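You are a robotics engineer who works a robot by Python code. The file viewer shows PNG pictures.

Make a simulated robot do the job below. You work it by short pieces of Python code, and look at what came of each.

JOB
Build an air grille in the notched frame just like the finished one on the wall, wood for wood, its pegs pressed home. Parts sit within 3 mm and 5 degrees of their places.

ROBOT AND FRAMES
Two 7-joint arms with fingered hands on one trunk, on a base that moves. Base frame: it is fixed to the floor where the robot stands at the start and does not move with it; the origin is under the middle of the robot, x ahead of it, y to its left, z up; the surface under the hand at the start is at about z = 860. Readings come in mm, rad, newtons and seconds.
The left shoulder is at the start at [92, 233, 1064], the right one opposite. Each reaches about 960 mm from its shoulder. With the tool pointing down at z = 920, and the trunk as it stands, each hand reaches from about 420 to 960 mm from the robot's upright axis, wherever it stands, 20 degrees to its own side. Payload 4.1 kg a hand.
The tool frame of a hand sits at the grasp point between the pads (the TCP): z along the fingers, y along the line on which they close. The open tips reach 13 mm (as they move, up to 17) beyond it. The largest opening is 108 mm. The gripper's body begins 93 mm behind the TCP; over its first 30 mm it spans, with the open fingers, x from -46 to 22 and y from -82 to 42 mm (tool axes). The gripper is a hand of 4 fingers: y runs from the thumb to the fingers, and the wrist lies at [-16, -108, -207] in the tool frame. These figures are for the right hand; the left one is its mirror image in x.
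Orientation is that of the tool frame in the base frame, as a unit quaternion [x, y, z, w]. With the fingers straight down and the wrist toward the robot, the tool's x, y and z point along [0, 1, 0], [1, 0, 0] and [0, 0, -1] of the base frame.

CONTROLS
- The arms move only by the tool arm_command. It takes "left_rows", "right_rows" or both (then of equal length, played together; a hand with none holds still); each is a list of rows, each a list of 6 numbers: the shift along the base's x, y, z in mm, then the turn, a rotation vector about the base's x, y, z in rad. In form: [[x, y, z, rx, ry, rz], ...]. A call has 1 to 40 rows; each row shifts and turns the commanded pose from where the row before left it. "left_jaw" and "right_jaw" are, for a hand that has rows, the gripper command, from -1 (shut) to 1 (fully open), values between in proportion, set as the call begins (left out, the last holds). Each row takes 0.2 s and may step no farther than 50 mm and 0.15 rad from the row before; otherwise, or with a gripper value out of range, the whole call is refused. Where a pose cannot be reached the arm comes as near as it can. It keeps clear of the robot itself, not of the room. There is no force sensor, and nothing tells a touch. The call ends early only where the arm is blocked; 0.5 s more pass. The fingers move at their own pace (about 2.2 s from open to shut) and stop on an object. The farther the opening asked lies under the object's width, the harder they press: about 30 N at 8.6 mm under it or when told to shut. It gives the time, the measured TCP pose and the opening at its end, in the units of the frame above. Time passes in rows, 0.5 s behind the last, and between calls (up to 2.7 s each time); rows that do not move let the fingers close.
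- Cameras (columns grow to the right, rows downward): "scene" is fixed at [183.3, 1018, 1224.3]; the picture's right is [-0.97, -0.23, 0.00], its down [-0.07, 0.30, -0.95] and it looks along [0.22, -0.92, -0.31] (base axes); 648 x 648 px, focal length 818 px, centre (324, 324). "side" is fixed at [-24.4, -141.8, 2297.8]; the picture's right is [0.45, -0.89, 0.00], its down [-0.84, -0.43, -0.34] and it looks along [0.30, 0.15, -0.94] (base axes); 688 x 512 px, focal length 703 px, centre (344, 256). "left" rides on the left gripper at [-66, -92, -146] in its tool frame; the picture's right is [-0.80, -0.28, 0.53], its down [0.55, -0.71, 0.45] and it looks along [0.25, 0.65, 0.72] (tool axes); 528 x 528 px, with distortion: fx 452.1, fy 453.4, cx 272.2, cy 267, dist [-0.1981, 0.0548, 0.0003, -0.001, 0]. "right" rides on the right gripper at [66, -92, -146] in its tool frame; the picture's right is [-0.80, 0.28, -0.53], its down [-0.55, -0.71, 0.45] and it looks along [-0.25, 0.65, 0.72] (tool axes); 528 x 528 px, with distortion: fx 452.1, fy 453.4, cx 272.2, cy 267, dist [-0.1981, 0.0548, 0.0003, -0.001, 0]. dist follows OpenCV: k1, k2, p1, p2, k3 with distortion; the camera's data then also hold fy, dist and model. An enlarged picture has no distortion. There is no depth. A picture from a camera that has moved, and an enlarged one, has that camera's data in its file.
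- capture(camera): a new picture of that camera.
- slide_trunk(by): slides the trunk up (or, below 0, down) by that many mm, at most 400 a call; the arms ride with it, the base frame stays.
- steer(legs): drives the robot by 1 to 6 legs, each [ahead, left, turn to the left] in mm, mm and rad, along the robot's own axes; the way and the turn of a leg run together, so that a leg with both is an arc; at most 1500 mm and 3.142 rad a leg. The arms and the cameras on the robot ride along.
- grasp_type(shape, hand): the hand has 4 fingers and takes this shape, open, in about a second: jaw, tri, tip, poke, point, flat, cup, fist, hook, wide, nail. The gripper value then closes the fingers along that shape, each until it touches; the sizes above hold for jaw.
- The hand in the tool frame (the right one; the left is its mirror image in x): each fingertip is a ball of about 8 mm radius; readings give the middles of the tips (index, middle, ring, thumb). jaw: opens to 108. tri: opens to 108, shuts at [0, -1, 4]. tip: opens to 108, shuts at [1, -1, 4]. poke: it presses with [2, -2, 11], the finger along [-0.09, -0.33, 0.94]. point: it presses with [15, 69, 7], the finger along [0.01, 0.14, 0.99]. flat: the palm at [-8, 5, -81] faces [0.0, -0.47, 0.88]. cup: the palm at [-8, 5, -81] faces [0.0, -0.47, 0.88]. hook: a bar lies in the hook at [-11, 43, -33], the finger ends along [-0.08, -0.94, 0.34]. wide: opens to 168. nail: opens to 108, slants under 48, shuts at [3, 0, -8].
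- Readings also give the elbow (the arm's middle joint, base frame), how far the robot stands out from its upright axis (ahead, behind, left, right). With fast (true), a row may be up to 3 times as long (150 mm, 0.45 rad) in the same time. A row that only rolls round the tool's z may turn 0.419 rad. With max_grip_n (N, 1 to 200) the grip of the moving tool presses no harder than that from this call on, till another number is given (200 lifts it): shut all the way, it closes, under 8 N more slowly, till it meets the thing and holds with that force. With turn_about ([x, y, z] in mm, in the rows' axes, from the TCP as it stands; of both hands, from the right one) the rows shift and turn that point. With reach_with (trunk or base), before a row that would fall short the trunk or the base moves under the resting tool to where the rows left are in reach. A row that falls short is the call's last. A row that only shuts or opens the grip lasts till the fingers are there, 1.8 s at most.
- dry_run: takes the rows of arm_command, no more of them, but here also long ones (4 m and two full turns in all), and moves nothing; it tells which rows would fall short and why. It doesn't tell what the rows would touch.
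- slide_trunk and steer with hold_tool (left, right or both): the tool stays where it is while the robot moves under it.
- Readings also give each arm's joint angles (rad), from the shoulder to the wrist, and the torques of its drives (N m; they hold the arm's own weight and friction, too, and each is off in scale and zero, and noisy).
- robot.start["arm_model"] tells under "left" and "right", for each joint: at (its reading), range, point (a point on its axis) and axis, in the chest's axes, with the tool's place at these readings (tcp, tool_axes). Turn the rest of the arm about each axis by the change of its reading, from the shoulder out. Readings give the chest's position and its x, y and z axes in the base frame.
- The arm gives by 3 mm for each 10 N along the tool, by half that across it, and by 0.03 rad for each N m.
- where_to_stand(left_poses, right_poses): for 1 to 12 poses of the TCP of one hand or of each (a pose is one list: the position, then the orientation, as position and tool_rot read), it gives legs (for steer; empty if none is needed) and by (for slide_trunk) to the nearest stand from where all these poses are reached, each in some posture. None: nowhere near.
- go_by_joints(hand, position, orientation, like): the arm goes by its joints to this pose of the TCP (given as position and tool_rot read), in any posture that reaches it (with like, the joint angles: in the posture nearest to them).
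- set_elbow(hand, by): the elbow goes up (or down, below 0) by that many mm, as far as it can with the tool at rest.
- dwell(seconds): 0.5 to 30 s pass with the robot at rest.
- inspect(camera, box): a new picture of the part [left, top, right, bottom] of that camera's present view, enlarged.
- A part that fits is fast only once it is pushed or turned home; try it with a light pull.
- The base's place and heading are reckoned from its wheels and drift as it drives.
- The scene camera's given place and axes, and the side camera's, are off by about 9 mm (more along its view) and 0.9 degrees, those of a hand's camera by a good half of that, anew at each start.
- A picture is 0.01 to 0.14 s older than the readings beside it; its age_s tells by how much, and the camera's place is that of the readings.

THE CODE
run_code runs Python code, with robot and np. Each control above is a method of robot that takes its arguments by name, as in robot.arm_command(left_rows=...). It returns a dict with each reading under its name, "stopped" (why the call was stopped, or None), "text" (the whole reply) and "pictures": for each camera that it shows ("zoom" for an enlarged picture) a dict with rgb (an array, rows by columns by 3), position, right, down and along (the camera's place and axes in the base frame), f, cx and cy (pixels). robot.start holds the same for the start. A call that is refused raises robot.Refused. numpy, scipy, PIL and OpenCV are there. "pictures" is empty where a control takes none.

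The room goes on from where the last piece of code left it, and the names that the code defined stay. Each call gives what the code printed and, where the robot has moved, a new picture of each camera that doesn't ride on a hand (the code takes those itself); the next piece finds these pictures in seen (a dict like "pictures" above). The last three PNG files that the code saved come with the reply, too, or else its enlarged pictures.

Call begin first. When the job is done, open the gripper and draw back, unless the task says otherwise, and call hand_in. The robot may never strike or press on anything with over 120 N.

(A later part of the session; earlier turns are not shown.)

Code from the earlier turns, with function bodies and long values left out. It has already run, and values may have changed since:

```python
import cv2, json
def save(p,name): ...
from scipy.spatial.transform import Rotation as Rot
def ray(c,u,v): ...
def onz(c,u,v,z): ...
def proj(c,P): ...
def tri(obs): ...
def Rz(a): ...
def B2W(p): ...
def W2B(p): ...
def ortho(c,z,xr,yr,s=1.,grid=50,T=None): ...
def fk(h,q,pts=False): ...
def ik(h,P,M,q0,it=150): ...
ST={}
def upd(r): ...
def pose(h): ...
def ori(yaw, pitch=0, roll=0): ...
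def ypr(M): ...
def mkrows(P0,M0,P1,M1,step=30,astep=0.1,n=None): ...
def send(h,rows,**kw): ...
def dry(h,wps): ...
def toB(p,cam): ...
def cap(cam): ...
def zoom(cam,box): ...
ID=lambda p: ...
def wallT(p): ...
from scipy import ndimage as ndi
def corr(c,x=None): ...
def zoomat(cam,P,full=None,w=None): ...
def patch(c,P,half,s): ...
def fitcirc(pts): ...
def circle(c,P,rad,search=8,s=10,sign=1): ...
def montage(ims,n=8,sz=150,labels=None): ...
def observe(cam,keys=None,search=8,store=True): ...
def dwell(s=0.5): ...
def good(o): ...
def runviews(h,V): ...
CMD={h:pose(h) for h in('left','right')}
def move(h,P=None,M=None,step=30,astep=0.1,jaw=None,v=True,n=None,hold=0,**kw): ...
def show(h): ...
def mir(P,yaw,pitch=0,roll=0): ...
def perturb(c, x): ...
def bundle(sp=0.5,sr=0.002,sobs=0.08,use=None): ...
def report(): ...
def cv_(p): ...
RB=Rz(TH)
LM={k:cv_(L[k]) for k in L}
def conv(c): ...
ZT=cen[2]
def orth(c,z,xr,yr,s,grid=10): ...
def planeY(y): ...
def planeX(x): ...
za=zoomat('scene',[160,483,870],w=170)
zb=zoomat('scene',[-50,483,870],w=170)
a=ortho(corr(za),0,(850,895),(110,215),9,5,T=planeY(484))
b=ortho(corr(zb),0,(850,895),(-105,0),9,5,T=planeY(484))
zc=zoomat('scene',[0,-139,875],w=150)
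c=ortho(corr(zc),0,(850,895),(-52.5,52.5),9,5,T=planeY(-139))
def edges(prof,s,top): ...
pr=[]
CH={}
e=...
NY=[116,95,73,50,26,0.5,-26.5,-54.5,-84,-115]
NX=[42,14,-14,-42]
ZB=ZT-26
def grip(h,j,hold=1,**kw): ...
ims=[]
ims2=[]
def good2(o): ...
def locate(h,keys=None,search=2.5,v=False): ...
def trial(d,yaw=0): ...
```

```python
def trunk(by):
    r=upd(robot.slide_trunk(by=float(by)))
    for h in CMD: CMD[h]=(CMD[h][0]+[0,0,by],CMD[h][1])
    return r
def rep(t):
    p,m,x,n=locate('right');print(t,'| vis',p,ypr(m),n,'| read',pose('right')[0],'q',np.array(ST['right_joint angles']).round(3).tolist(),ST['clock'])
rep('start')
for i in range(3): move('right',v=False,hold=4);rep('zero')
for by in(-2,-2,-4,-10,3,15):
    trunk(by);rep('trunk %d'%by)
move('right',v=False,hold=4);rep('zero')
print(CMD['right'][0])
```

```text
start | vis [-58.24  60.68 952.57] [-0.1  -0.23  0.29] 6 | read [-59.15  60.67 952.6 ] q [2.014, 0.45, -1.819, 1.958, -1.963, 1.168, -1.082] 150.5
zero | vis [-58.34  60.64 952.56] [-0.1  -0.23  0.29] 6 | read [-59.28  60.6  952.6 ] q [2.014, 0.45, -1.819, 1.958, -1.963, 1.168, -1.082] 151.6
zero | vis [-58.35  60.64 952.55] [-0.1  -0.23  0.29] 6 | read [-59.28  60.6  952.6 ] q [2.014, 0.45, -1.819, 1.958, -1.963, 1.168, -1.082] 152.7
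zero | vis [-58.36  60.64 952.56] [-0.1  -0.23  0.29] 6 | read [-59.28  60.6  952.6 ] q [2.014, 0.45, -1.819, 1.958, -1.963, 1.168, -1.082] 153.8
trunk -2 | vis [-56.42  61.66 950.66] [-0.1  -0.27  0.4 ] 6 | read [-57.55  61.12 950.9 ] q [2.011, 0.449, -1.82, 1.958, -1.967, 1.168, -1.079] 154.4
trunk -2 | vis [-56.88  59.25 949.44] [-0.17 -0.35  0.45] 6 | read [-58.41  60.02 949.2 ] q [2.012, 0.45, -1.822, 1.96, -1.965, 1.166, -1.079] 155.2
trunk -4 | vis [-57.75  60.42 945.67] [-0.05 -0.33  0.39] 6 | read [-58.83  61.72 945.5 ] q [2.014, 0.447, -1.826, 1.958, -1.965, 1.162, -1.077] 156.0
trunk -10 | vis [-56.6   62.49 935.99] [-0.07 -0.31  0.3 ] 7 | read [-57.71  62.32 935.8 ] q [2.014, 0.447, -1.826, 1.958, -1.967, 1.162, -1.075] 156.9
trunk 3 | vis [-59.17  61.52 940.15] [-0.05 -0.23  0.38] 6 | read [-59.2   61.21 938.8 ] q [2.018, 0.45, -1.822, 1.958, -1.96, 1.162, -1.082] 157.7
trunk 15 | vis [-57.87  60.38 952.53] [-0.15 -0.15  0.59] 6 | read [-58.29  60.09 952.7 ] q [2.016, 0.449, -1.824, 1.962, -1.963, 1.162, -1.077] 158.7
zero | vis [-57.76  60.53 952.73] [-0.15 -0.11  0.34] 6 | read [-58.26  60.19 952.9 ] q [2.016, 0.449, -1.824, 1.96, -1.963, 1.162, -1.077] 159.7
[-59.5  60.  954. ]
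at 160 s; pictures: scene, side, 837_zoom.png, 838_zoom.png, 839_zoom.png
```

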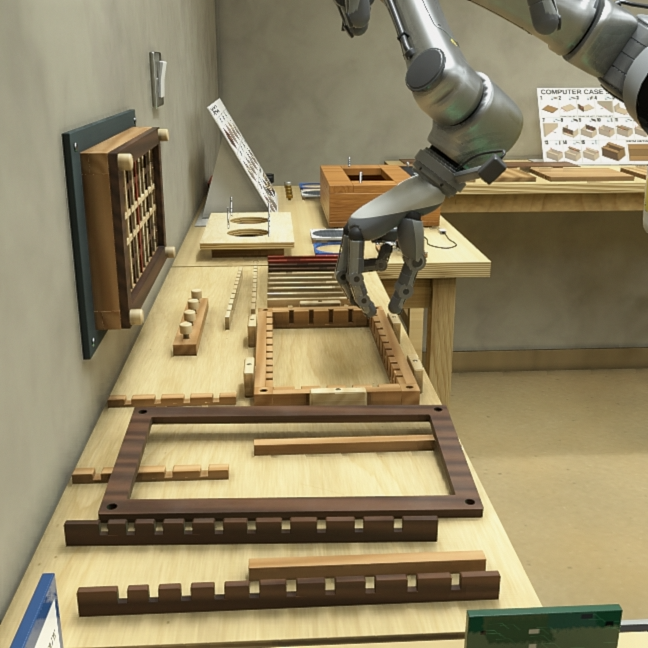

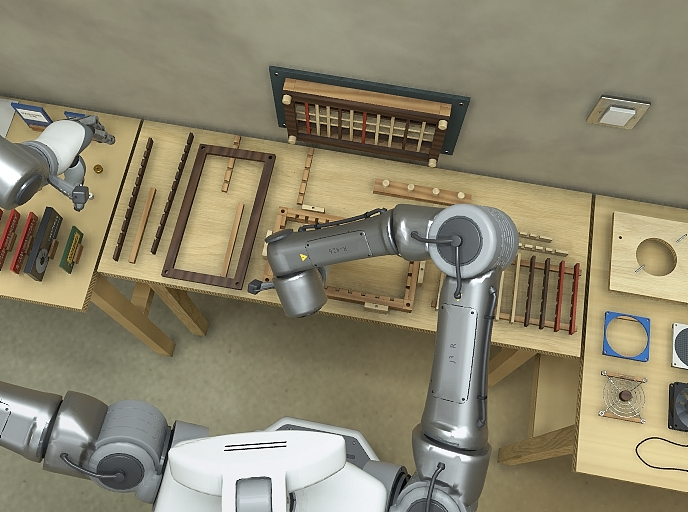

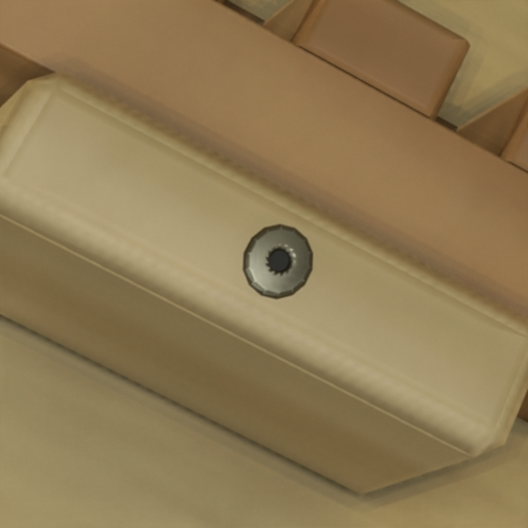

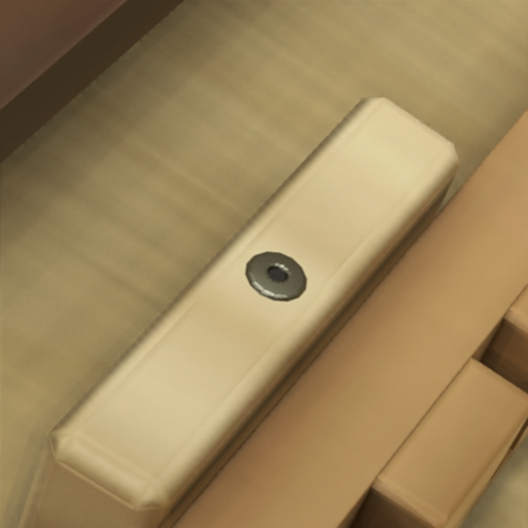

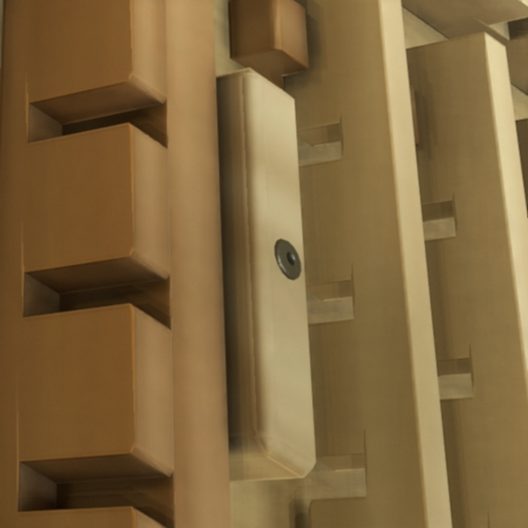

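```python
move('right',(-60,0,1050),v=False);move('right',(-60,-400,1150))
def chest():
    return W2B(ST['chest position']),RB.T@np.array(ST['chest axes']).T
def ikB(h,P,M,q0,it=80):
    c,A=chest();return ik(h,A.T@(np.array(P,float)-c),A.T@M,q0,it)
def flip(q):
    q=np.array(q,float);q[4]+=np.pi if q[4]<0 else -np.pi;q[5]*=-1;q[6]+=np.pi if q[6]<0 else -np.pi;return q
def showik(h,L_,q):
    c,A=chest()
    for P,M in L_:
        q,e1,e2,mg=ikB(h,P,M,q);pp=fk(h,q,True)[2]
        print(h,P,ypr(M).round(),'mg %.2f'%mg,'' if e1<2 and e2<.01 else 'FAIL',q,'elb',(A@pp[3]+c).round(),'wr',(A@pp[5]+c).round())
    return q
ql=flip(ST['left_joint angles']);qr=flip(ST['right_joint angles'])
showik('left',[((-120,330,1150),ori(0)),((-60,400,1050),ori(-45)),((60,480,880),ori(-90)),((80,400,880),ori(-90)),((50,205,890),ori(-90)),((50,365,870),ori(-90)),((0,0,900),ori(-90)),((42,0,890),ori(0)),((-79,0,900),ori(0)),((79,0,900),ori(0))],ql)
showik('right',[((-120,-330,1150),ori(0)),((120,-300,880),ori(0)),((0,0,900),ori(45)),((0,0,900),ori(90)),((0,116,900),ori(90)),((0,-210,890),ori(90)),((0,-490,890),ori(90))],qr)
showik('right',[((-120,-330,1150),ori(0)),((120,-300,880),ori(0)),((0,0,900),ori(-45)),((0,0,900),ori(-90)),((0,116,900),ori(-90)),((0,-210,890),ori(-90)),((0,-490,890),ori(-90))],ST['right_joint angles'])
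```

```text
right P [ -58.8 -397.2 1146.1] err [ 1.2  2.8 -3.9] ypr [-0.14 -0.04  0.25] gap 13.2 q [ 2.13  1.9  -1.9   2.02 -1.52  1.08 -2.62] elb [-449. -585. 1338.]
left (-120, 330, 1150) [-0.  0.  0.] mg 0.00 FAIL [ 1.35  1.97 -0.96  2.51  1.48 -1.18  1.22] elb [-465.  604. 1341.] wr [-199.  391. 1387.]
left (-60, 400, 1050) [-45.   0.   0.] mg 0.24  [ 1.03  1.91 -1.04  2.27  1.94 -0.73 -0.19] elb [-440.  610. 1322.] wr [-125.  488. 1257.]
left (60, 480, 880) [-90.   0.   0.] mg 0.52  [ 0.78  1.19 -0.66  1.28  1.99 -1.49 -1.41] elb [-265.  566. 1123.] wr [  76.  588. 1087.]
left (80, 400, 880) [-90.   0.   0.] mg 0.60  [ 0.81  1.11 -0.69  1.41  1.92 -1.41 -1.24] elb [-244.  549. 1111.] wr [  96.  508. 1087.]
left (50, 205, 890) [-90.   0.   0.] mg 0.70  [ 0.89  1.01 -0.85  1.82  1.74 -1.17 -0.74] elb [-211.  517. 1100.] wr [  66.  313. 1097.]
left (50, 365, 870) [-90.   0.   0.] mg 0.69  [ 0.73  1.14 -0.67  1.6   1.89 -1.32 -1.12] elb [-265.  560. 1102.] wr [  66.  473. 1077.]
left (0, 0, 900) [-90.   0.   0.] mg 0.54  [ 1.08  0.73 -1.09  1.97  1.42 -1.03 -0.21] elb [-136.  416. 1093.] wr [  16.  108. 1107.]
left (42, 0, 890) [-0.  0.  0.] mg 0.48  [ 1.29  0.61 -1.52  2.04  0.64 -1.49  1.81] elb [ -99.  354. 1137.] wr [ -66.   16. 1097.]
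left (-79, 0, 900) [-0.  0.  0.] mg 0.13  [ 1.41  0.6  -1.69  2.38  0.65 -1.67  2.17] elb [ -89.  337. 1173.] wr [-187.   16. 1107.]
left (79, 0, 900) [-0.  0.  0.] mg 0.58  [ 1.33  0.61 -1.5   1.93  0.69 -1.42  1.75] elb [ -96.  349. 1149.] wr [ -29.   16. 1107.]
right (-120, -330, 1150) [-0.  0.  0.] mg 0.00 FAIL [ 1.35  1.98 -0.99  2.51  1.48 -1.15  1.15] elb [-481. -585. 1340.] wr [-206. -382. 1380.]
right (120, -300, 880) [-0.  0.  0.] mg 0.60  [ 0.91  1.15 -1.16  1.92  0.71 -1.03  1.17] elb [-249. -533. 1127.] wr [  12. -316. 1087.]
right (0, 0, 900) [45.  0.  0.] mg 0.35  [ 1.09  0.78 -1.29  2.16  0.74 -1.1   0.91] elb [-153. -418. 1097.] wr [ -65.  -88. 1107.]
right (0, 0, 900) [90.  0.  0.] mg 0.54  [ 1.14  0.78 -1.17  1.97  1.49 -0.96 -0.25] elb [-143. -413. 1118.] wr [  16. -108. 1107.]
right (0, 116, 900) [90.  0.  0.] mg 0.70  [ 1.2   0.5  -1.19  1.81  1.36 -0.99 -0.11] elb [-108. -313. 1099.] wr [  16.    8. 1107.]
right (0, -210, 890) [90.  0.  0.] mg 0.54  [ 0.85  1.12 -0.87  1.97  1.76 -1.1  -0.72] elb [-252. -532. 1115.] wr [  16. -318. 1097.]
right (0, -490, 890) [90.  0.  0.] mg 0.52  [ 0.64  1.3  -0.57  1.44  2.03 -1.48 -1.41] elb [-325. -576. 1132.] wr [  16. -598. 1097.]
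right (-120, -330, 1150) [-0.  0.  0.] mg 0.26  [ 1.51  1.91 -1.12  2.26 -1.52  1.19 -2.36] elb [-456. -586. 1337.] wr [-228. -346. 1357.]
right (120, -300, 880) [-0.  0.  0.] mg 0.83  [ 1.37  1.2  -1.6   1.6  -2.03  0.73 -2.17] elb [-211. -510. 1238.] wr [  12. -316. 1087.]
right (0, 0, 900) [-45.   0.   0.] mg 0.58  [ 1.85  0.38 -1.89  1.63 -1.76  1.42 -0.72] elb [ -95. -196. 1311.] wr [ -88.   65. 1107.]
right (0, 0, 900) [-90.   0.   0.] mg 0.40  [ 1.82  0.27 -1.95  1.3  -1.33  1.61 -0.34] elb [ -93. -161. 1286.] wr [ -16.  108. 1107.]
right (0, 116, 900) [-90.   0.   0.] mg 0.30  [ 1.83 -0.03 -1.92  0.9  -1.25  1.71 -0.43] elb [-121.  -57. 1249.] wr [ -16.  224. 1107.]
right (0, -210, 890) [-90.   0.   0.] mg 0.44  [ 1.7   0.76 -1.94  1.66 -1.62  1.57 -0.4 ] elb [-113. -354. 1290.] wr [ -16. -102. 1097.]
right (0, -490, 890) [-90.   0.   0.] mg 0.52  [ 1.41  1.35 -1.72  1.64 -1.96  1.49 -0.92] elb [-255. -540. 1265.] wr [ -16. -382. 1097.]
at 165 s; pictures: scene, side
```

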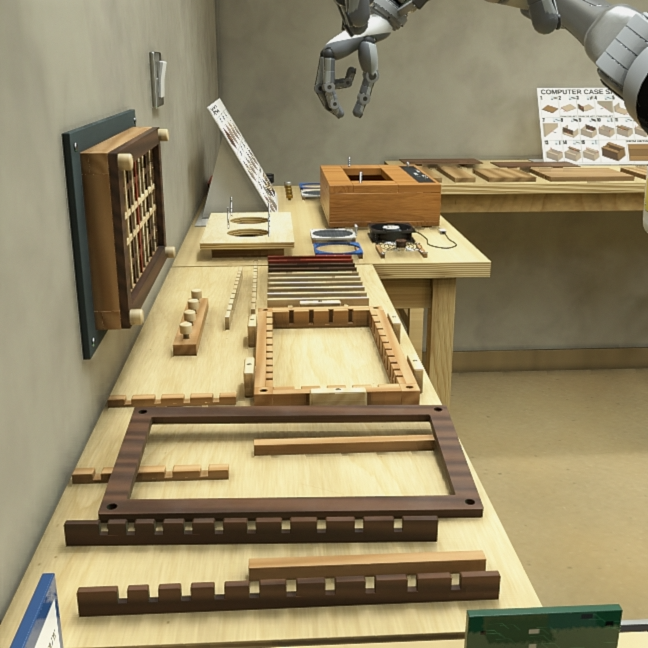

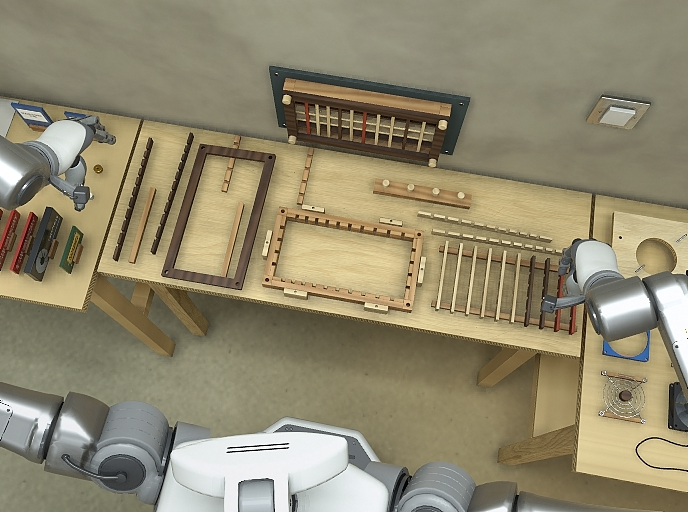

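```python
def gojoints(h,P,M,like):
    r=upd(robot.go_by_joints(hand=h,position=B2W(P).tolist(),orientation=Rot.from_matrix(RB@M).as_quat().tolist(),like=[float(a) for a in like]))
    CMD[h]=(np.array(P,float),M.copy());show(h);return r
upd(robot.grasp_type(shape='tri',hand='left'));grip('left',-0.6)
q=showik('left',[((-80,380,1130),ori(-70))],flip(ST['left_joint angles']))
r=gojoints('left',(-80,380,1130),ori(-70),q);print(r['text'])
```

```text
left (-80, 380, 1130) [-70.   0.   0.] mg 0.39  [ 1.48  1.86 -1.22  2.12  2.35 -1.1  -0.69] elb [-423.  606. 1331.] wr [-102.  487. 1337.]
left P [ -80.2  379.7 1130.4] err [-0.2 -0.3  0.4] ypr [-69.89   0.     0.  ] gap 23.7 q [ 1.54  1.88 -1.27  2.13  2.36 -1.1  -0.68] elb [-427.  607. 1330.]
clock: 173.8
left_position: [221.6, 415.5, 1130.4]
left_tool_rot: [0.948, 0.318, 0.0, 0.0]
left_finger_gap: 23.7
left_shape: tri
left_fingertips: [[-9.1, 18.6, 4.5], [10.4, 18.6, 4.2], [28.0, -8.1, -59.5], [2.0, -19.6, 3.2]]
left_joint angles: [1.538, 1.878, -1.267, 2.133, 2.358, -1.105, -0.684]
left_joint torques: [10.59, 3.21, 8.31, -5.49, -0.53, 0.51, 0.26]
left_elbow: [-176.4, 531.6, 1330.2]
right_position: [468.9, -321.8, 1146.4]
right_tool_rot: [0.596, 0.803, -0.002, -0.001]
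right_finger_gap: 13.2
right_shape: tri
right_fingertips: [[9.2, 14.3, 4.6], [-8.5, 14.1, 3.7], [-27.0, -7.8, -60.2], [0.2, -17.1, 2.5]]
right_joint angles: [2.128, 1.906, -1.895, 2.014, -1.515, 1.086, -2.627]
right_joint torques: [8.02, -9.88, 12.22, -3.92, 0.79, -0.39, 0.21]
right_elbow: [150.1, -617.4, 1334.0]
trunk travel left (down, up): [-698.0, 242.0]
robot x, y, heading: [-122.3, -74.1, 0.286]
stands out: [556.0, 289.0, 678.0, 674.0]
chest position: [-119.9, -74.3, 1189.2]
chest axes: [[0.9599, 0.2805, -0.0025], [-0.2805, 0.9599, 0.0], [0.0024, 0.0007, 1.0]]
at 174 s; pictures: scene, side
```

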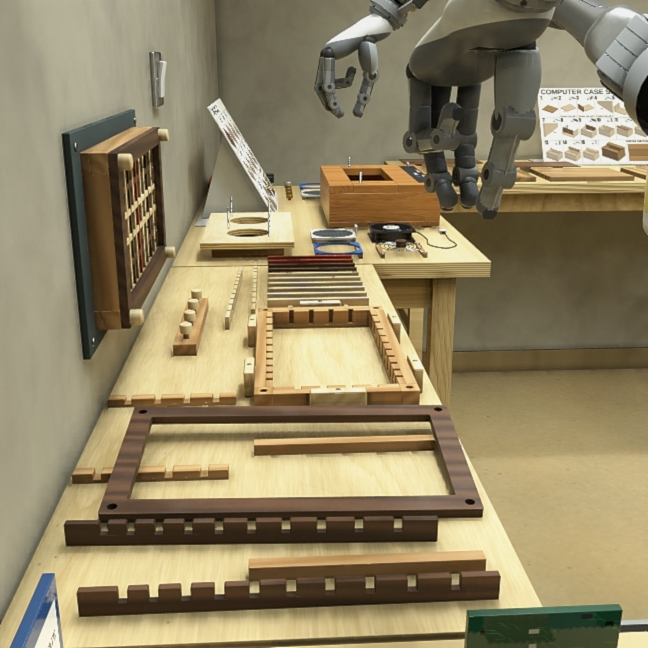

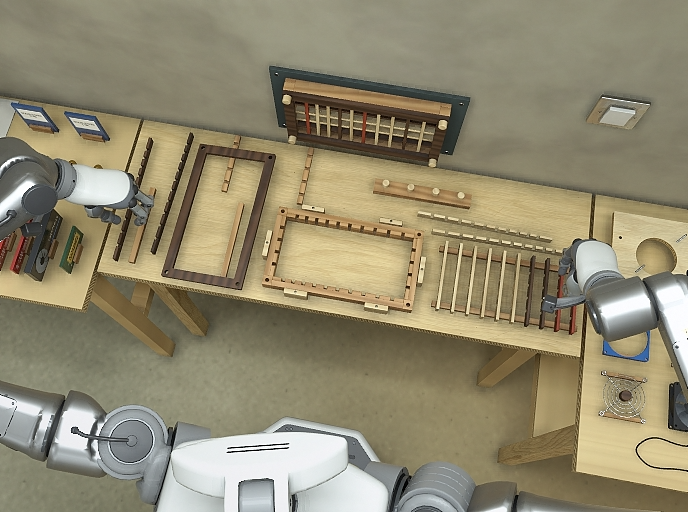

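```python
def make_model(kind):
    nw=3.5
    if kind=='long':
        Lh=146;ns=sorted(NY);poly=[(-Lh,-20),(-Lh,0)]
        for n in ns: poly+=[(n-nw,0),(n-nw,-10),(n+nw,-10),(n+nw,0)]
        poly+=[(Lh,0),(Lh,-20)]
        P=lambda a,b,c:np.array([b,a,c],float)
        bx=[(P(-Lh,-3,-20),P(Lh,3,-10))];e=[-Lh]+[v for n in ns for v in(n-nw,n+nw)]+[Lh]
        bx+=[(P(e[i],-3,-10.5),P(e[i+1],3,0)) for i in range(0,len(e),2)]
    else:
        Lh=76;ns=sorted(NX);poly=[(-Lh,0),(-Lh,-20)]
        for n in ns: poly+=[(n-nw,-20),(n-nw,-10),(n+nw,-10),(n+nw,-20)]
        poly+=[(Lh,-20),(Lh,0)]
        P=lambda a,b,c:np.array([a,b,c],float)
        bx=[(P(-Lh,-3,-10),P(Lh,3,0))];e=[-Lh]+[v for n in ns for v in(n-nw,n+nw)]+[Lh]
        bx+=[(P(e[i],-3,-20),P(e[i+1],3,-9.5)) for i in range(0,len(e),2)]
    E=[];ins=lambda c:c-0.1 if c==0 else(c+0.1 if c==-20 else c)
    for i,(a,c) in enumerate(poly):
        a2,c2=poly[(i+1)%len(poly)]
        for b in(-2.92,2.92): E.append((P(a,b,ins(c)),P(a2,b,ins(c2))))
        E.append((P(a,-3,ins(c)),P(a,3,ins(c))))
    return dict(boxes=np.array(bx),E=np.array(E),ch=chunks(E))
def chunks(E,ln=7):
    ch=[]
    for p,q in E:
        l=np.linalg.norm(q-p);d=(q-p)/l;n=int(np.ceil((l-1.6)/ln));t=np.linspace(.8,l-.8,n+1)
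        ch+=[(p+d*t[i],p+d*t[i+1]) for i in range(n)]
    return np.array(ch)
MOD={k:make_model(k) for k in('long','short')}
def hidden(P,o,boxes,shrink=0.2):
    d=o-P;d=np.where(np.abs(d)<1e-9,1e-9,d)
    t0=(boxes[None,:,0]+shrink-P[:,None])/d[:,None];t1=(boxes[None,:,1]-shrink-P[:,None])/d[:,None]
    a=np.minimum(t0,t1).max(2);b=np.maximum(t0,t1).min(2)
    return ((a<b)&(b>0)&(a<1)).any(1)
FB=[((77,-159,ZB),(89,159,ZT)),((-89,-159,ZB),(-77,159,ZT)),((-89,147,ZB),(89,159,ZT)),((-89,-159,ZB),(89,-147,ZT))]
e=[-147]+[v for n in sorted(NY) for v in(n-3.5,n+3.5)]+[147]
for i in range(0,len(e),2): FB+=[((69,e[i],ZB),(78,e[i+1],ZT)),((-78,e[i],ZB),(-69,e[i+1],ZT))]
e=[-77]+[v for n in sorted(NX) for v in(n-3.5,n+3.5)]+[77]
for i in range(0,len(e),2): FB+=[((e[i],139,ZB),(e[i+1],148,ZT)),((e[i],-148,ZB),(e[i+1],-139,ZT))]
for k,P in LM.items():
    if k[0]=='s':
        hs=np.array([30,5,0]) if k in('sL','sR') else np.array([5,25,0])
        FB.append(((P[0]-hs[0],P[1]-hs[1],ZB),(P[0]+hs[0],P[1]+hs[1],891.4)))
FB=np.array(FB,float)
def prep(c):
    if '_g' not in c:
        im=c['rgb'].astype(np.float32);c['_g']=np.log(cv2.GaussianBlur(im,(0,0),0.8)+15)
        b=cv2.GaussianBlur(im,(0,0),1.5);c['_grey']=((b[...,0]-b[...,2])/(b[...,0]+5)<c.get('sat',0.16)).astype(np.float32)
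    return c
def measure(m,p,R,c,rad,occ):
    ch=m['ch'];o=c['position'];ol=R.T@(o-p);mid=ch.mean(1)
    ok=~(hidden(ch[:,0],ol,m['boxes'])|hidden(ch[:,1],ol,m['boxes']))
    Wd=ch@R.T+p
    if occ is not None: ok&=~(hidden(Wd[:,0],o,occ)|hidden(Wd[:,1],o,occ))
    q=Wd.mean(1)-o;dep=q@c['along'];ok&=dep>0.68*np.linalg.norm(q,axis=1)
    a=proj(c,Wd[:,0]);b=proj(c,Wd[:,1]);Hh,W=c['rgb'].shape[:2];out=[]
    for i in np.where(ok)[0]:
        sc=c['f']/dep[i];r=max(rad*sc,2.5);t=b[i]-a[i];l=np.linalg.norm(t)
        if l<2.5 or l<0.3*sc*np.linalg.norm(ch[i,1]-ch[i,0]): continue
        n=np.array([-t[1],t[0]])/l;ss=np.arange(-r-1.5,r+1.51,.5);tt=np.linspace(0,1,int(min(12,max(3,l/2))))
        pts=a[i]+tt[:,None,None]*t+ss[None,:,None]*n
        if pts.min()<1 or pts[...,0].max()>W-2 or pts[...,1].max()>Hh-2: continue
        px=pts.astype(np.float32)
        if cv2.remap(c['_grey'],px[...,0],px[...,1],cv2.INTER_NEAREST).mean()>0.1: continue
        pr=cv2.remap(c['_g'],px[...,0],px[...,1],cv2.INTER_LINEAR).mean(0)
        sg=max(1.,0.12*sc*2)
        g=np.linalg.norm(ndi.gaussian_filter1d(pr,sg,axis=0,order=1,mode='nearest'),axis=1)*2*np.hypot(sg/2,1.2)
        pk=np.where((g[1:-1]>g[:-2])&(g[1:-1]>=g[2:]))[0]+1
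        pk=pk[(np.abs(ss[pk])<=r)&(g[pk]>0.035)]
        if not len(pk): continue
        j=pk[(np.sqrt(g[pk])*np.exp(-0.5*(ss[pk]/(0.7*r))**2)).argmax()]
        s0=ss[j]+.5*0.5*(g[j-1]-g[j+1])/(g[j-1]-2*g[j]+g[j+1]-1e-12)
        out.append((mid[i],n,(a[i]+b[i])/2+s0*n,sc,min(1,g[j]/0.12)))
    return out
def fit(m,p,R,cams,rads=(2.5,2,1.4,1,.7,.5),prior=(3,3,3,.03,.03,.03),occ=FB,v=True):
    p0=np.array(p,float);R0_=R.copy();x=np.zeros(6);pr=np.array(prior,float)
    cs=[]
    for c in cams:
        prep(c);cc=corr(c)
        if 'dx' in c: cc=perturb(cc,c['dx'])
        cs.append(cc)
    get=lambda x:(p0+x[:3],Rot.from_rotvec(x[3:]).as_matrix()@R0_)
    for rad in rads:
        p,R=get(x);Ms=[measure(m,p,R,c,rad,occ) for c in cs]
        D=[(c,[np.array(z) for z in zip(*M)]) for c,M in zip(cs,Ms) if M]
        if not D: print('no edges');return p,R,dict(n=0,cs=cs,Ms=Ms,sd=np.full(6,9.),inl=0)
        def f(x):
            p,R=get(x);return np.concatenate([((proj(c,d[0]@R.T+p)-d[2])*d[1]).sum(1)/d[3] for c,d in D])
        w0=np.concatenate([d[4]/np.hypot(0.2,0.5/d[3]) for c,d in D])
        for it in range(5):
            r=f(x);J=np.array([(f(x+e*1e-5)-r)/1e-5 for e in np.eye(6)]).T
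            w=w0/np.sqrt(1+(r/max(.18,rad*.25))**2)
            Hs=(J*w[:,None]**2).T@J+np.diag(1/pr**2);x=x-np.linalg.solve(Hs,J.T@(w*w*r)+x/pr**2)
    p,R=get(x);r=f(x);sd=np.sqrt(np.diag(np.linalg.inv(Hs)))
    info=dict(n=[len(M) for M in Ms],cs=cs,Ms=Ms,sd=sd,inl=int((np.abs(r)<.25).sum()),med=np.median(np.abs(r)))
    if v: print('fit p',p,'xyz deg',Rot.from_matrix(R).as_euler('xyz',degrees=True),'n',info['n'],'inl',info['inl'],'med %.2f'%info['med'],'sd',sd[:3],np.degrees(sd[3:]))
    return p,R,info
def overlay(m,p,R,info,idx=None,n=2,sz=None):
    ims=[]
    for k,(c,M) in enumerate(zip(info['cs'],info['Ms'])):
        if idx is not None and k not in idx: continue
        im=c['rgb'].copy();ch=m['ch'];ol=R.T@(c['position']-p);ok=~hidden(ch.mean(1),ol,m['boxes']);Wd=ch@R.T+p
        q=Wd.mean(1)-c['position'];ok&=q@c['along']>0.68*np.linalg.norm(q,axis=1)
        for a,b in zip(proj(c,Wd[ok,0]),proj(c,Wd[ok,1])):
            if max(np.abs(a).max(),np.abs(b).max())<5000: cv2.line(im,tuple((a*16).astype(int)),tuple((b*16).astype(int)),(0,255,255),1,cv2.LINE_AA,4)
        for d in M: cv2.circle(im,tuple((d[2]*16).astype(int)),20,(255,0,0),-1,cv2.LINE_AA,4)
        cvs=np.zeros((528,688,3),np.uint8);hh=min(528,im.shape[0]);y0=(im.shape[0]-hh)//2;cvs[:hh,:im.shape[1]]=im[y0:y0+hh];ims.append(cvs)
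    while len(ims)%n: ims.append(np.zeros_like(ims[0]))
    im=np.vstack([np.hstack(ims[i:i+n]) for i in range(0,len(ims),n)])
    return im
def RZ(d): return Rz(np.radians(d))
move('left',(-130,480,1150),ori(-70),v=False)
PARTS={}
for nm,p,a in[('D1',(84.5,399,879.4),-92.2),('D2',(55.5,481,879.4),-90)]:
    p=np.array(p,float);R=RZ(a)
    cams=[zoomat(cm,p+R@[0,t,-8],w=w) for cm,w in(('side',125),('scene',215)) for t in(75,-75)]
    p,R,info=fit(MOD['long'],p,R,cams,prior=(3,3,.5,.003,.003,.03));PARTS[nm]=(p,R)
    save(overlay(MOD['long'],p,R,info),nm+'.png')
```

```text
fit p [ 86.09 399.3  879.61] xyz deg [ -0.04  -0.09 -92.26] n [144, 132, 125, 121] inl 426 med 0.07 sd [0.03 0.02 0.03] [0.11 0.02 0.02]
fit p [ 56.8  480.47 879.6 ] xyz deg [ -0.04  -0.04 -89.77] n [141, 135, 116, 104] inl 437 med 0.06 sd [0.02 0.02 0.02] [0.11 0.02 0.01]
at 175 s; pictures: scene, side, D1.png, D2.png
```

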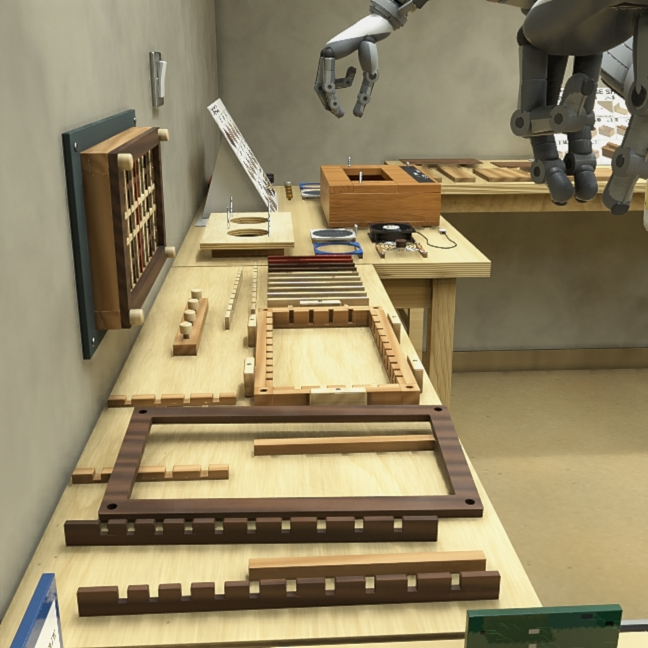

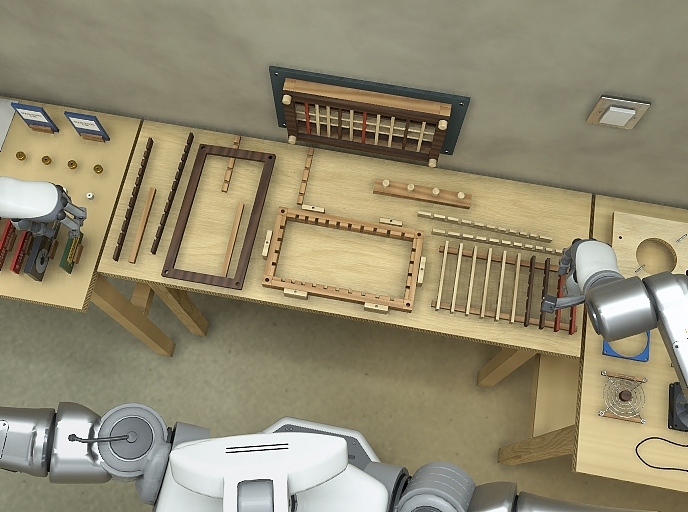

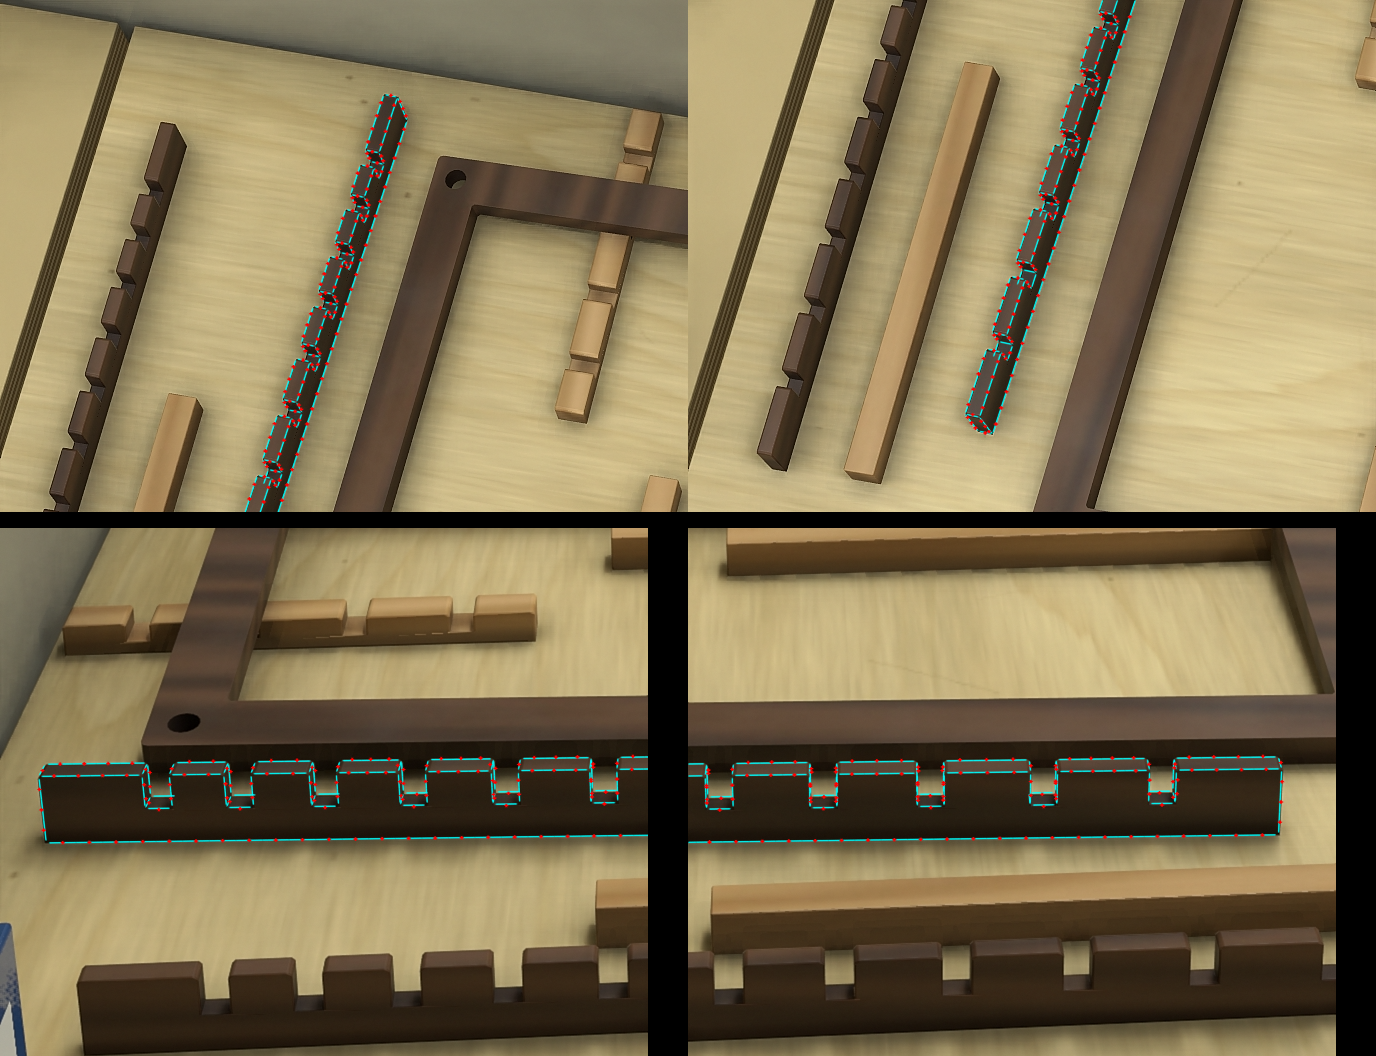

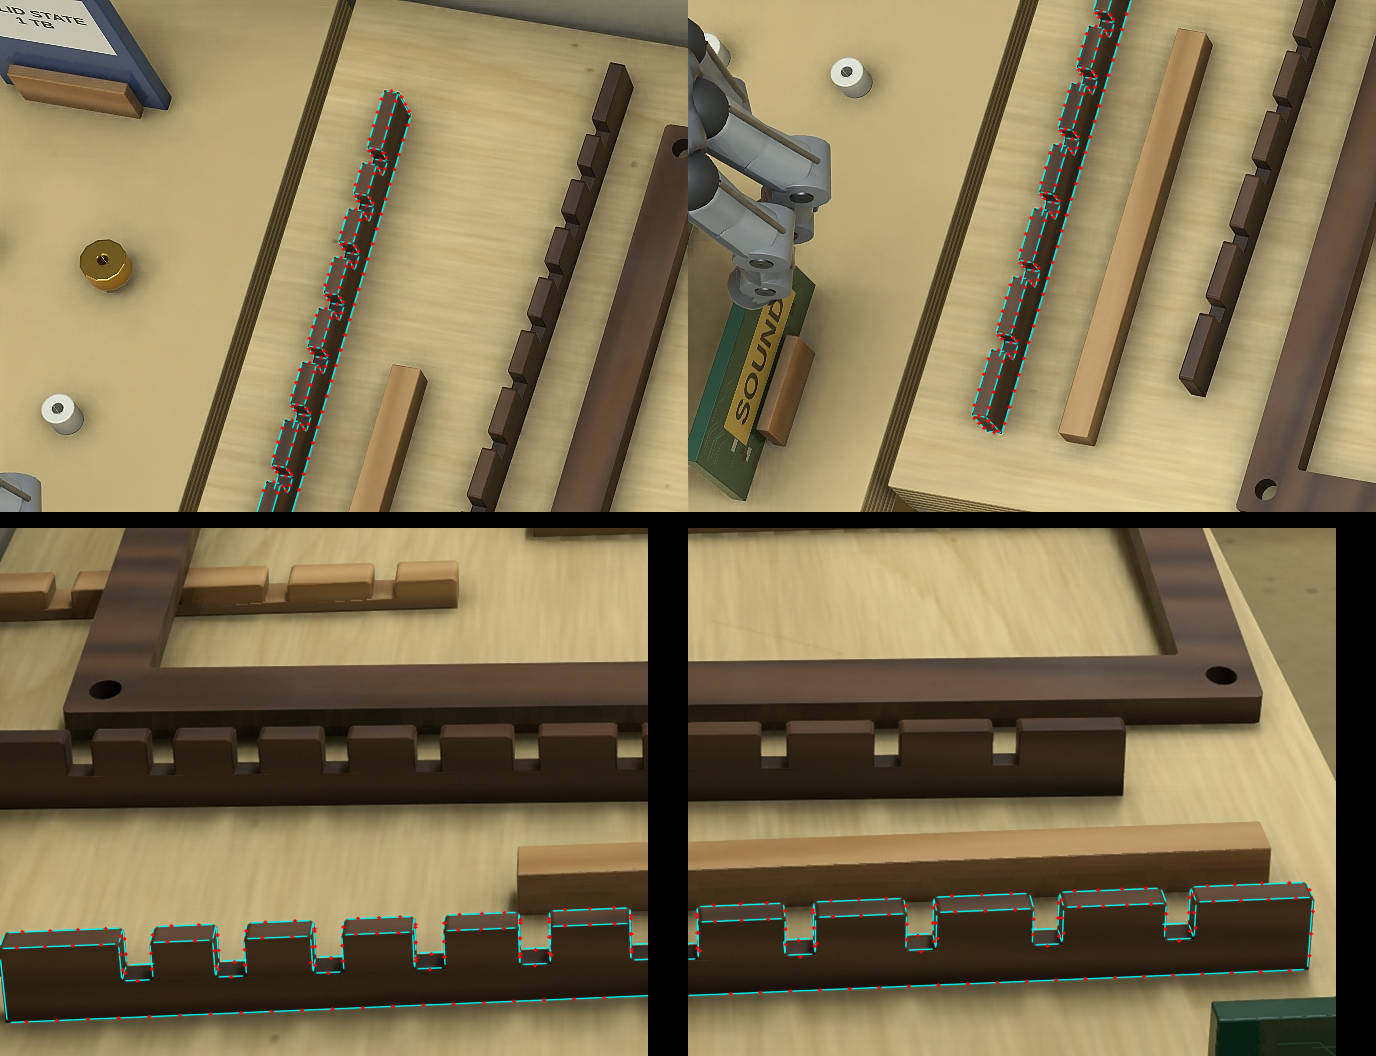

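```python
def handviews(h,m,p,R,n=1):
    full=cap(h);c=corr(full);P=m['ch'].mean(1)@R.T+p;q=P-c['position'];ok=q@c['along']>0.7*np.linalg.norm(q,axis=1)
    uv=proj(c,P[ok]);ok=(uv>0).all(1)&(uv<528).all(1)
    ok&=(uv[:,0]<262) if h=='right' else (uv[:,0]>282)
    uv=uv[ok];lo=uv.min(0)-12;hi=uv.max(0)+12;w=min(528,max(hi-lo));cc=(lo+hi)/2;lo=np.clip(cc-w/2,0,528-w)
    return [zoom(h,[lo[0],lo[1],lo[0]+w,lo[1]+w])]
def relpose(h,m,p,R,prior=(1.5,1.5,1.5,.005,.005,.005),v=False,name=None,occ=FB,rads=(2.5,2,1.4,1,.7,.5)):
    cams=handviews(h,m,p,R);p1,R1,info=fit(m,p,R,cams,prior=prior,v=v,occ=occ,rads=rads);T,M=pose(h)
    if name: save(overlay(m,p1,R1,info,n=1),name)
    return M.T@(p1-T),M.T@R1,info
def servo(h,m,p,R,Pg,Mg,tol=(1.5,.5,1.),atol=.5,n=8,name=None,gain=.6):
    # bring the TCP to Pg,Mg, as seen against a resting part at p,R
    for i in range(n):
        rp,rR,info=relpose(h,m,p,R,name=name);M=R@rR.T;T=p-M@rp
        e=Mg.T@(T-Pg);w=Rot.from_matrix(M@Mg.T).as_rotvec()
        print('  servo err(tool)',e,'deg',np.degrees(w),'inl',info['inl'],info['n'],'read-vis',(pose(h)[0]-T).round(1))
        if info['inl']<25: raise RuntimeError('poor fit')
        if (np.abs(e)<tol).all() and abs(np.degrees(w[2]))<atol: return True
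        if i<n-1: move(h,CMD[h][0]-gain*(T-Pg),Rz(-gain*w[2])@CMD[h][1],v=False,hold=1)
    return False
def yawof(R): return np.degrees(np.arctan2(R[1,0],R[0,0]))
h='left';m=MOD['long'];p,R=PARTS['D2'];Pg=p+R@[0,-13,-1.5];Mg=ori(yawof(R))
grip(h,-0.68,hold=4)
print(dry(h,[(Pg+[0,0,120],Mg),(Pg,Mg)]))
move(h,Pg+[0,0,150],Mg);move(h,Pg+[0,0,25],Mg,step=20,hold=1)
servo(h,m,p,R,Pg+[0,0,25],Mg,tol=(1.5,1,1.5),name='a.png');print(ST['left_fingertips'])
save(cap('left'),'b.png')
```

```text
every row is in reach
left fingertips at the last pose, as now bent (base frame): [[306.0, 531.0, 873.0], [325.0, 537.0, 873.0], [334.0, 565.0, 937.0], [306.0, 565.0, 874.0]]
left P [  44.3  481.6 1026.1] err [ 0.4  1.2 -2. ] ypr [-89.61  -0.39  -0.29] gap 16.4 q [ 1.3   1.48 -1.25  1.4   2.39 -1.43 -1.4 ] elb [-286.  580. 1273.]
left P [ 42.9 482.2 902.9] err [-0.9  1.8 -0.2] ypr [-89.61  -0.03  -0.23] gap 16.4 q [ 1.12  1.39 -1.29  1.36  2.36 -1.26 -1.53] elb [-267.  576. 1223.]
  servo err(tool) [-2.24 -1.44  0.85] deg [-0.39  0.01  0.1 ] inl 77 [87] read-vis [1.3 0.4 0.6]
  servo err(tool) [-0.07 -1.18 -0.77] deg [-0.37  0.01  0.06] inl 78 [87] read-vis [ 1.6  0.2 -0.5]
  servo err(tool) [0.05 0.66 1.57] deg [-0.36  0.01  0.06] inl 79 [88] read-vis [ 0.5  0.3 -0.1]
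  servo err(tool) [0.12 0.7  1.52] deg [-0.36 -0.01  0.07] inl 76 [86] read-vis [ 0.5  0.3 -0.1]
  servo err(tool) [ 0.51 -0.86 -2.09] deg [-0.32  0.05  0.11] inl 75 [85] read-vis [ 1.2 -0.6  0.1]
  servo err(tool) [-1.09  1.02  0.23] deg [-0.31 -0.   -0.46] inl 83 [89] read-vis [ 1.1 -0.2  0.2]
  servo err(tool) [-0.76 -1.61 -1.65] deg [-0.42  0.22  0.07] inl 78 [86] read-vis [ 1.9 -1.2 -0.8]
  servo err(tool) [-0.65  2.27  0.79] deg [-0.35  0.14  0.13] inl 77 [86] read-vis [1.4 0.5 0.1]
[[-9.8, 16.5, 4.6], [9.6, 15.5, 5.2], [26.3, -9.0, -60.1], [0.2, -17.5, 2.7]]
at 184 s; pictures: scene, side, a.png, b.png
```

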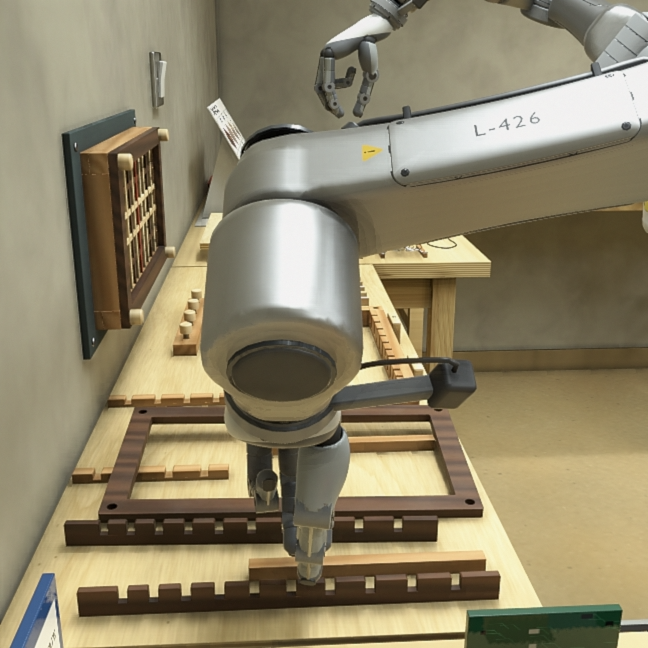

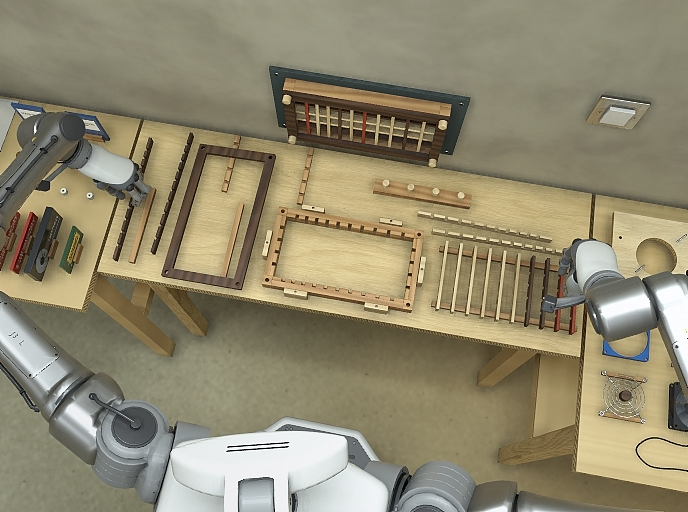

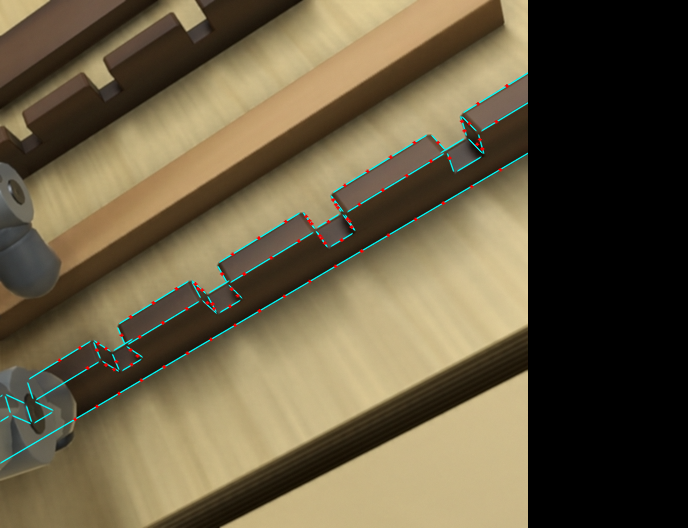

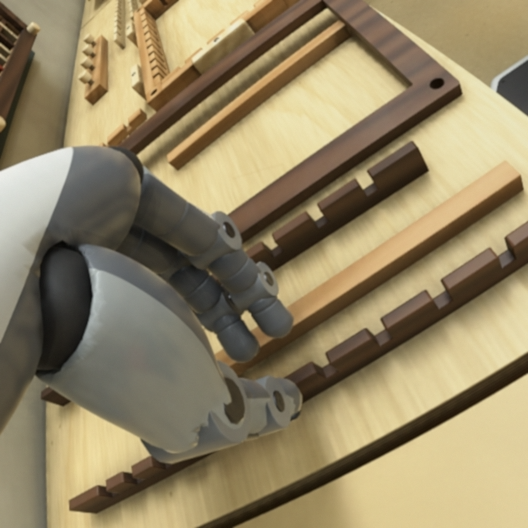

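```python
def handviews(h,m,p,R):
    full=cap(h);c=corr(full);P=m['ch'].mean(1)@R.T+p;q=P-c['position'];ok=q@c['along']>0.7*np.linalg.norm(q,axis=1)
    uv=proj(c,P[ok]);ok=(uv>0).all(1)&(uv<528).all(1);uv=uv[ok]
    u=uv[:,0] if h=='right' else 544-uv[:,0];out=[]
    for sel in(u<262,(u>370)&(uv[:,1]>440)):
        if sel.sum()<8: continue
        lo=uv[sel].min(0)-12;hi=uv[sel].max(0)+12;w=min(528,max(max(hi-lo),90));cc=(lo+hi)/2;lo=np.clip(cc-w/2,0,528-w)
        out.append(zoom(h,[lo[0],lo[1],lo[0]+w,lo[1]+w]))
    return out
def vistcp(h,m,p,R,**kw):
    rp,rR,info=relpose(h,m,p,R,**kw);M=R@rR.T;return p-M@rp,M,info
def path(h,wps,**kw):
    P0,M0=CMD[h];rows=[]
    for P,M,n in wps:
        P=np.array(P,float);M=M0 if M is None else M
        rows+=mkrows(P0,M0,P,M,n=n);P0,M0=P,M
    CMD[h]=(P0.copy(),M0.copy());return send(h,rows,**kw)
T0=Pg+[0,0,25]
for up,n in((15,2),(15,8),(4,4)):
    print('up',up,'rows',n)
    for i in range(6):
        path(h,[(T0+[0,0,up],Mg,2),(T0+[0,0,up],Mg,2),(T0,Mg,n)])
        T,M,info=vistcp(h,m,p,R,name='a.png');print('  ',T-T0,np.degrees(Rot.from_matrix(M@Mg.T).as_rotvec()),'read',(pose(h)[0]-T0).round(1),info['n'])
```

```text
up 15 rows 2
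   [-1.58  0.49 -1.91] [-0.42  0.23  0.08] read [-0.6  0.9 -0.2] [87, 50]
   [-1.16  1.35 -2.29] [-0.44  0.28 -0.09] read [-0.5  1.  -1.9] [84, 48]
   [-0.41  0.33  1.54] [-0.46  0.11  0.1 ] read [-0.1  1.   0.8] [90, 47]
   [-1.2  -1.48 -3.15] [-0.42  0.2   0.1 ] read [ 0.4 -1.2 -2.1] [87, 50]
   [ 1.11 -0.67 -0.72] [-0.37  0.42  0.15] read [ 2.   0.1 -0.3] [88, 49]
   [-1.92  0.41 -0.37] [-0.55  0.16  0.07] read [-0.1  1.7 -1.5] [90, 48]
up 15 rows 8
   [-0.58  0.04 -0.15] [-0.56  0.23  0.1 ] read [ 0.4  0.2 -0.6] [87, 49]
   [-1.77  0.74 -0.36] [-0.53  0.26  0.17] read [ 0.1  0.7 -1. ] [88, 50]
   [-0.74  1.43 -1.84] [-0.52  0.26  0.08] read [ 0.5  1.  -2. ] [87, 50]
   [-0.7   1.61 -1.99] [-0.53  0.28  0.06] read [ 0.5  1.2 -2.2] [90, 49]
   [-2.4   1.41 -1.18] [-0.53  0.3   0.09] read [-1.   1.3 -1.7] [85, 49]
   [-1.64  0.28 -1.05] [-0.44  0.25  0.11] read [-0.2  0.8 -0.8] [86, 49]
up 4 rows 4
   [-1.6   0.15 -1.35] [-0.55  0.26  0.11] read [-0.1  0.6 -1.1] [85, 49]
   [-1.25 -0.31 -0.87] [-0.45  0.24  0.11] read [ 0.1  0.1 -0.6] [88, 49]
   [-1.75  0.21 -0.8 ] [-0.43  0.23  0.1 ] read [-0.3  0.7 -0.6] [87, 48]
   [-2.02 -0.21 -1.09] [-0.42  0.33  0.15] read [-0.4 -0.2 -0.4] [87, 50]
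   [-0.82 -1.07 -1.25] [-0.42  0.31  0.21] read [-0.2 -0.2 -0.9] [87, 49]
   [-1.29 -0.42 -1.24] [-0.39  0.22  0.11] read [-0.  -0.3 -0.2] [88, 50]
at 222 s; pictures: scene, side, a.png
```

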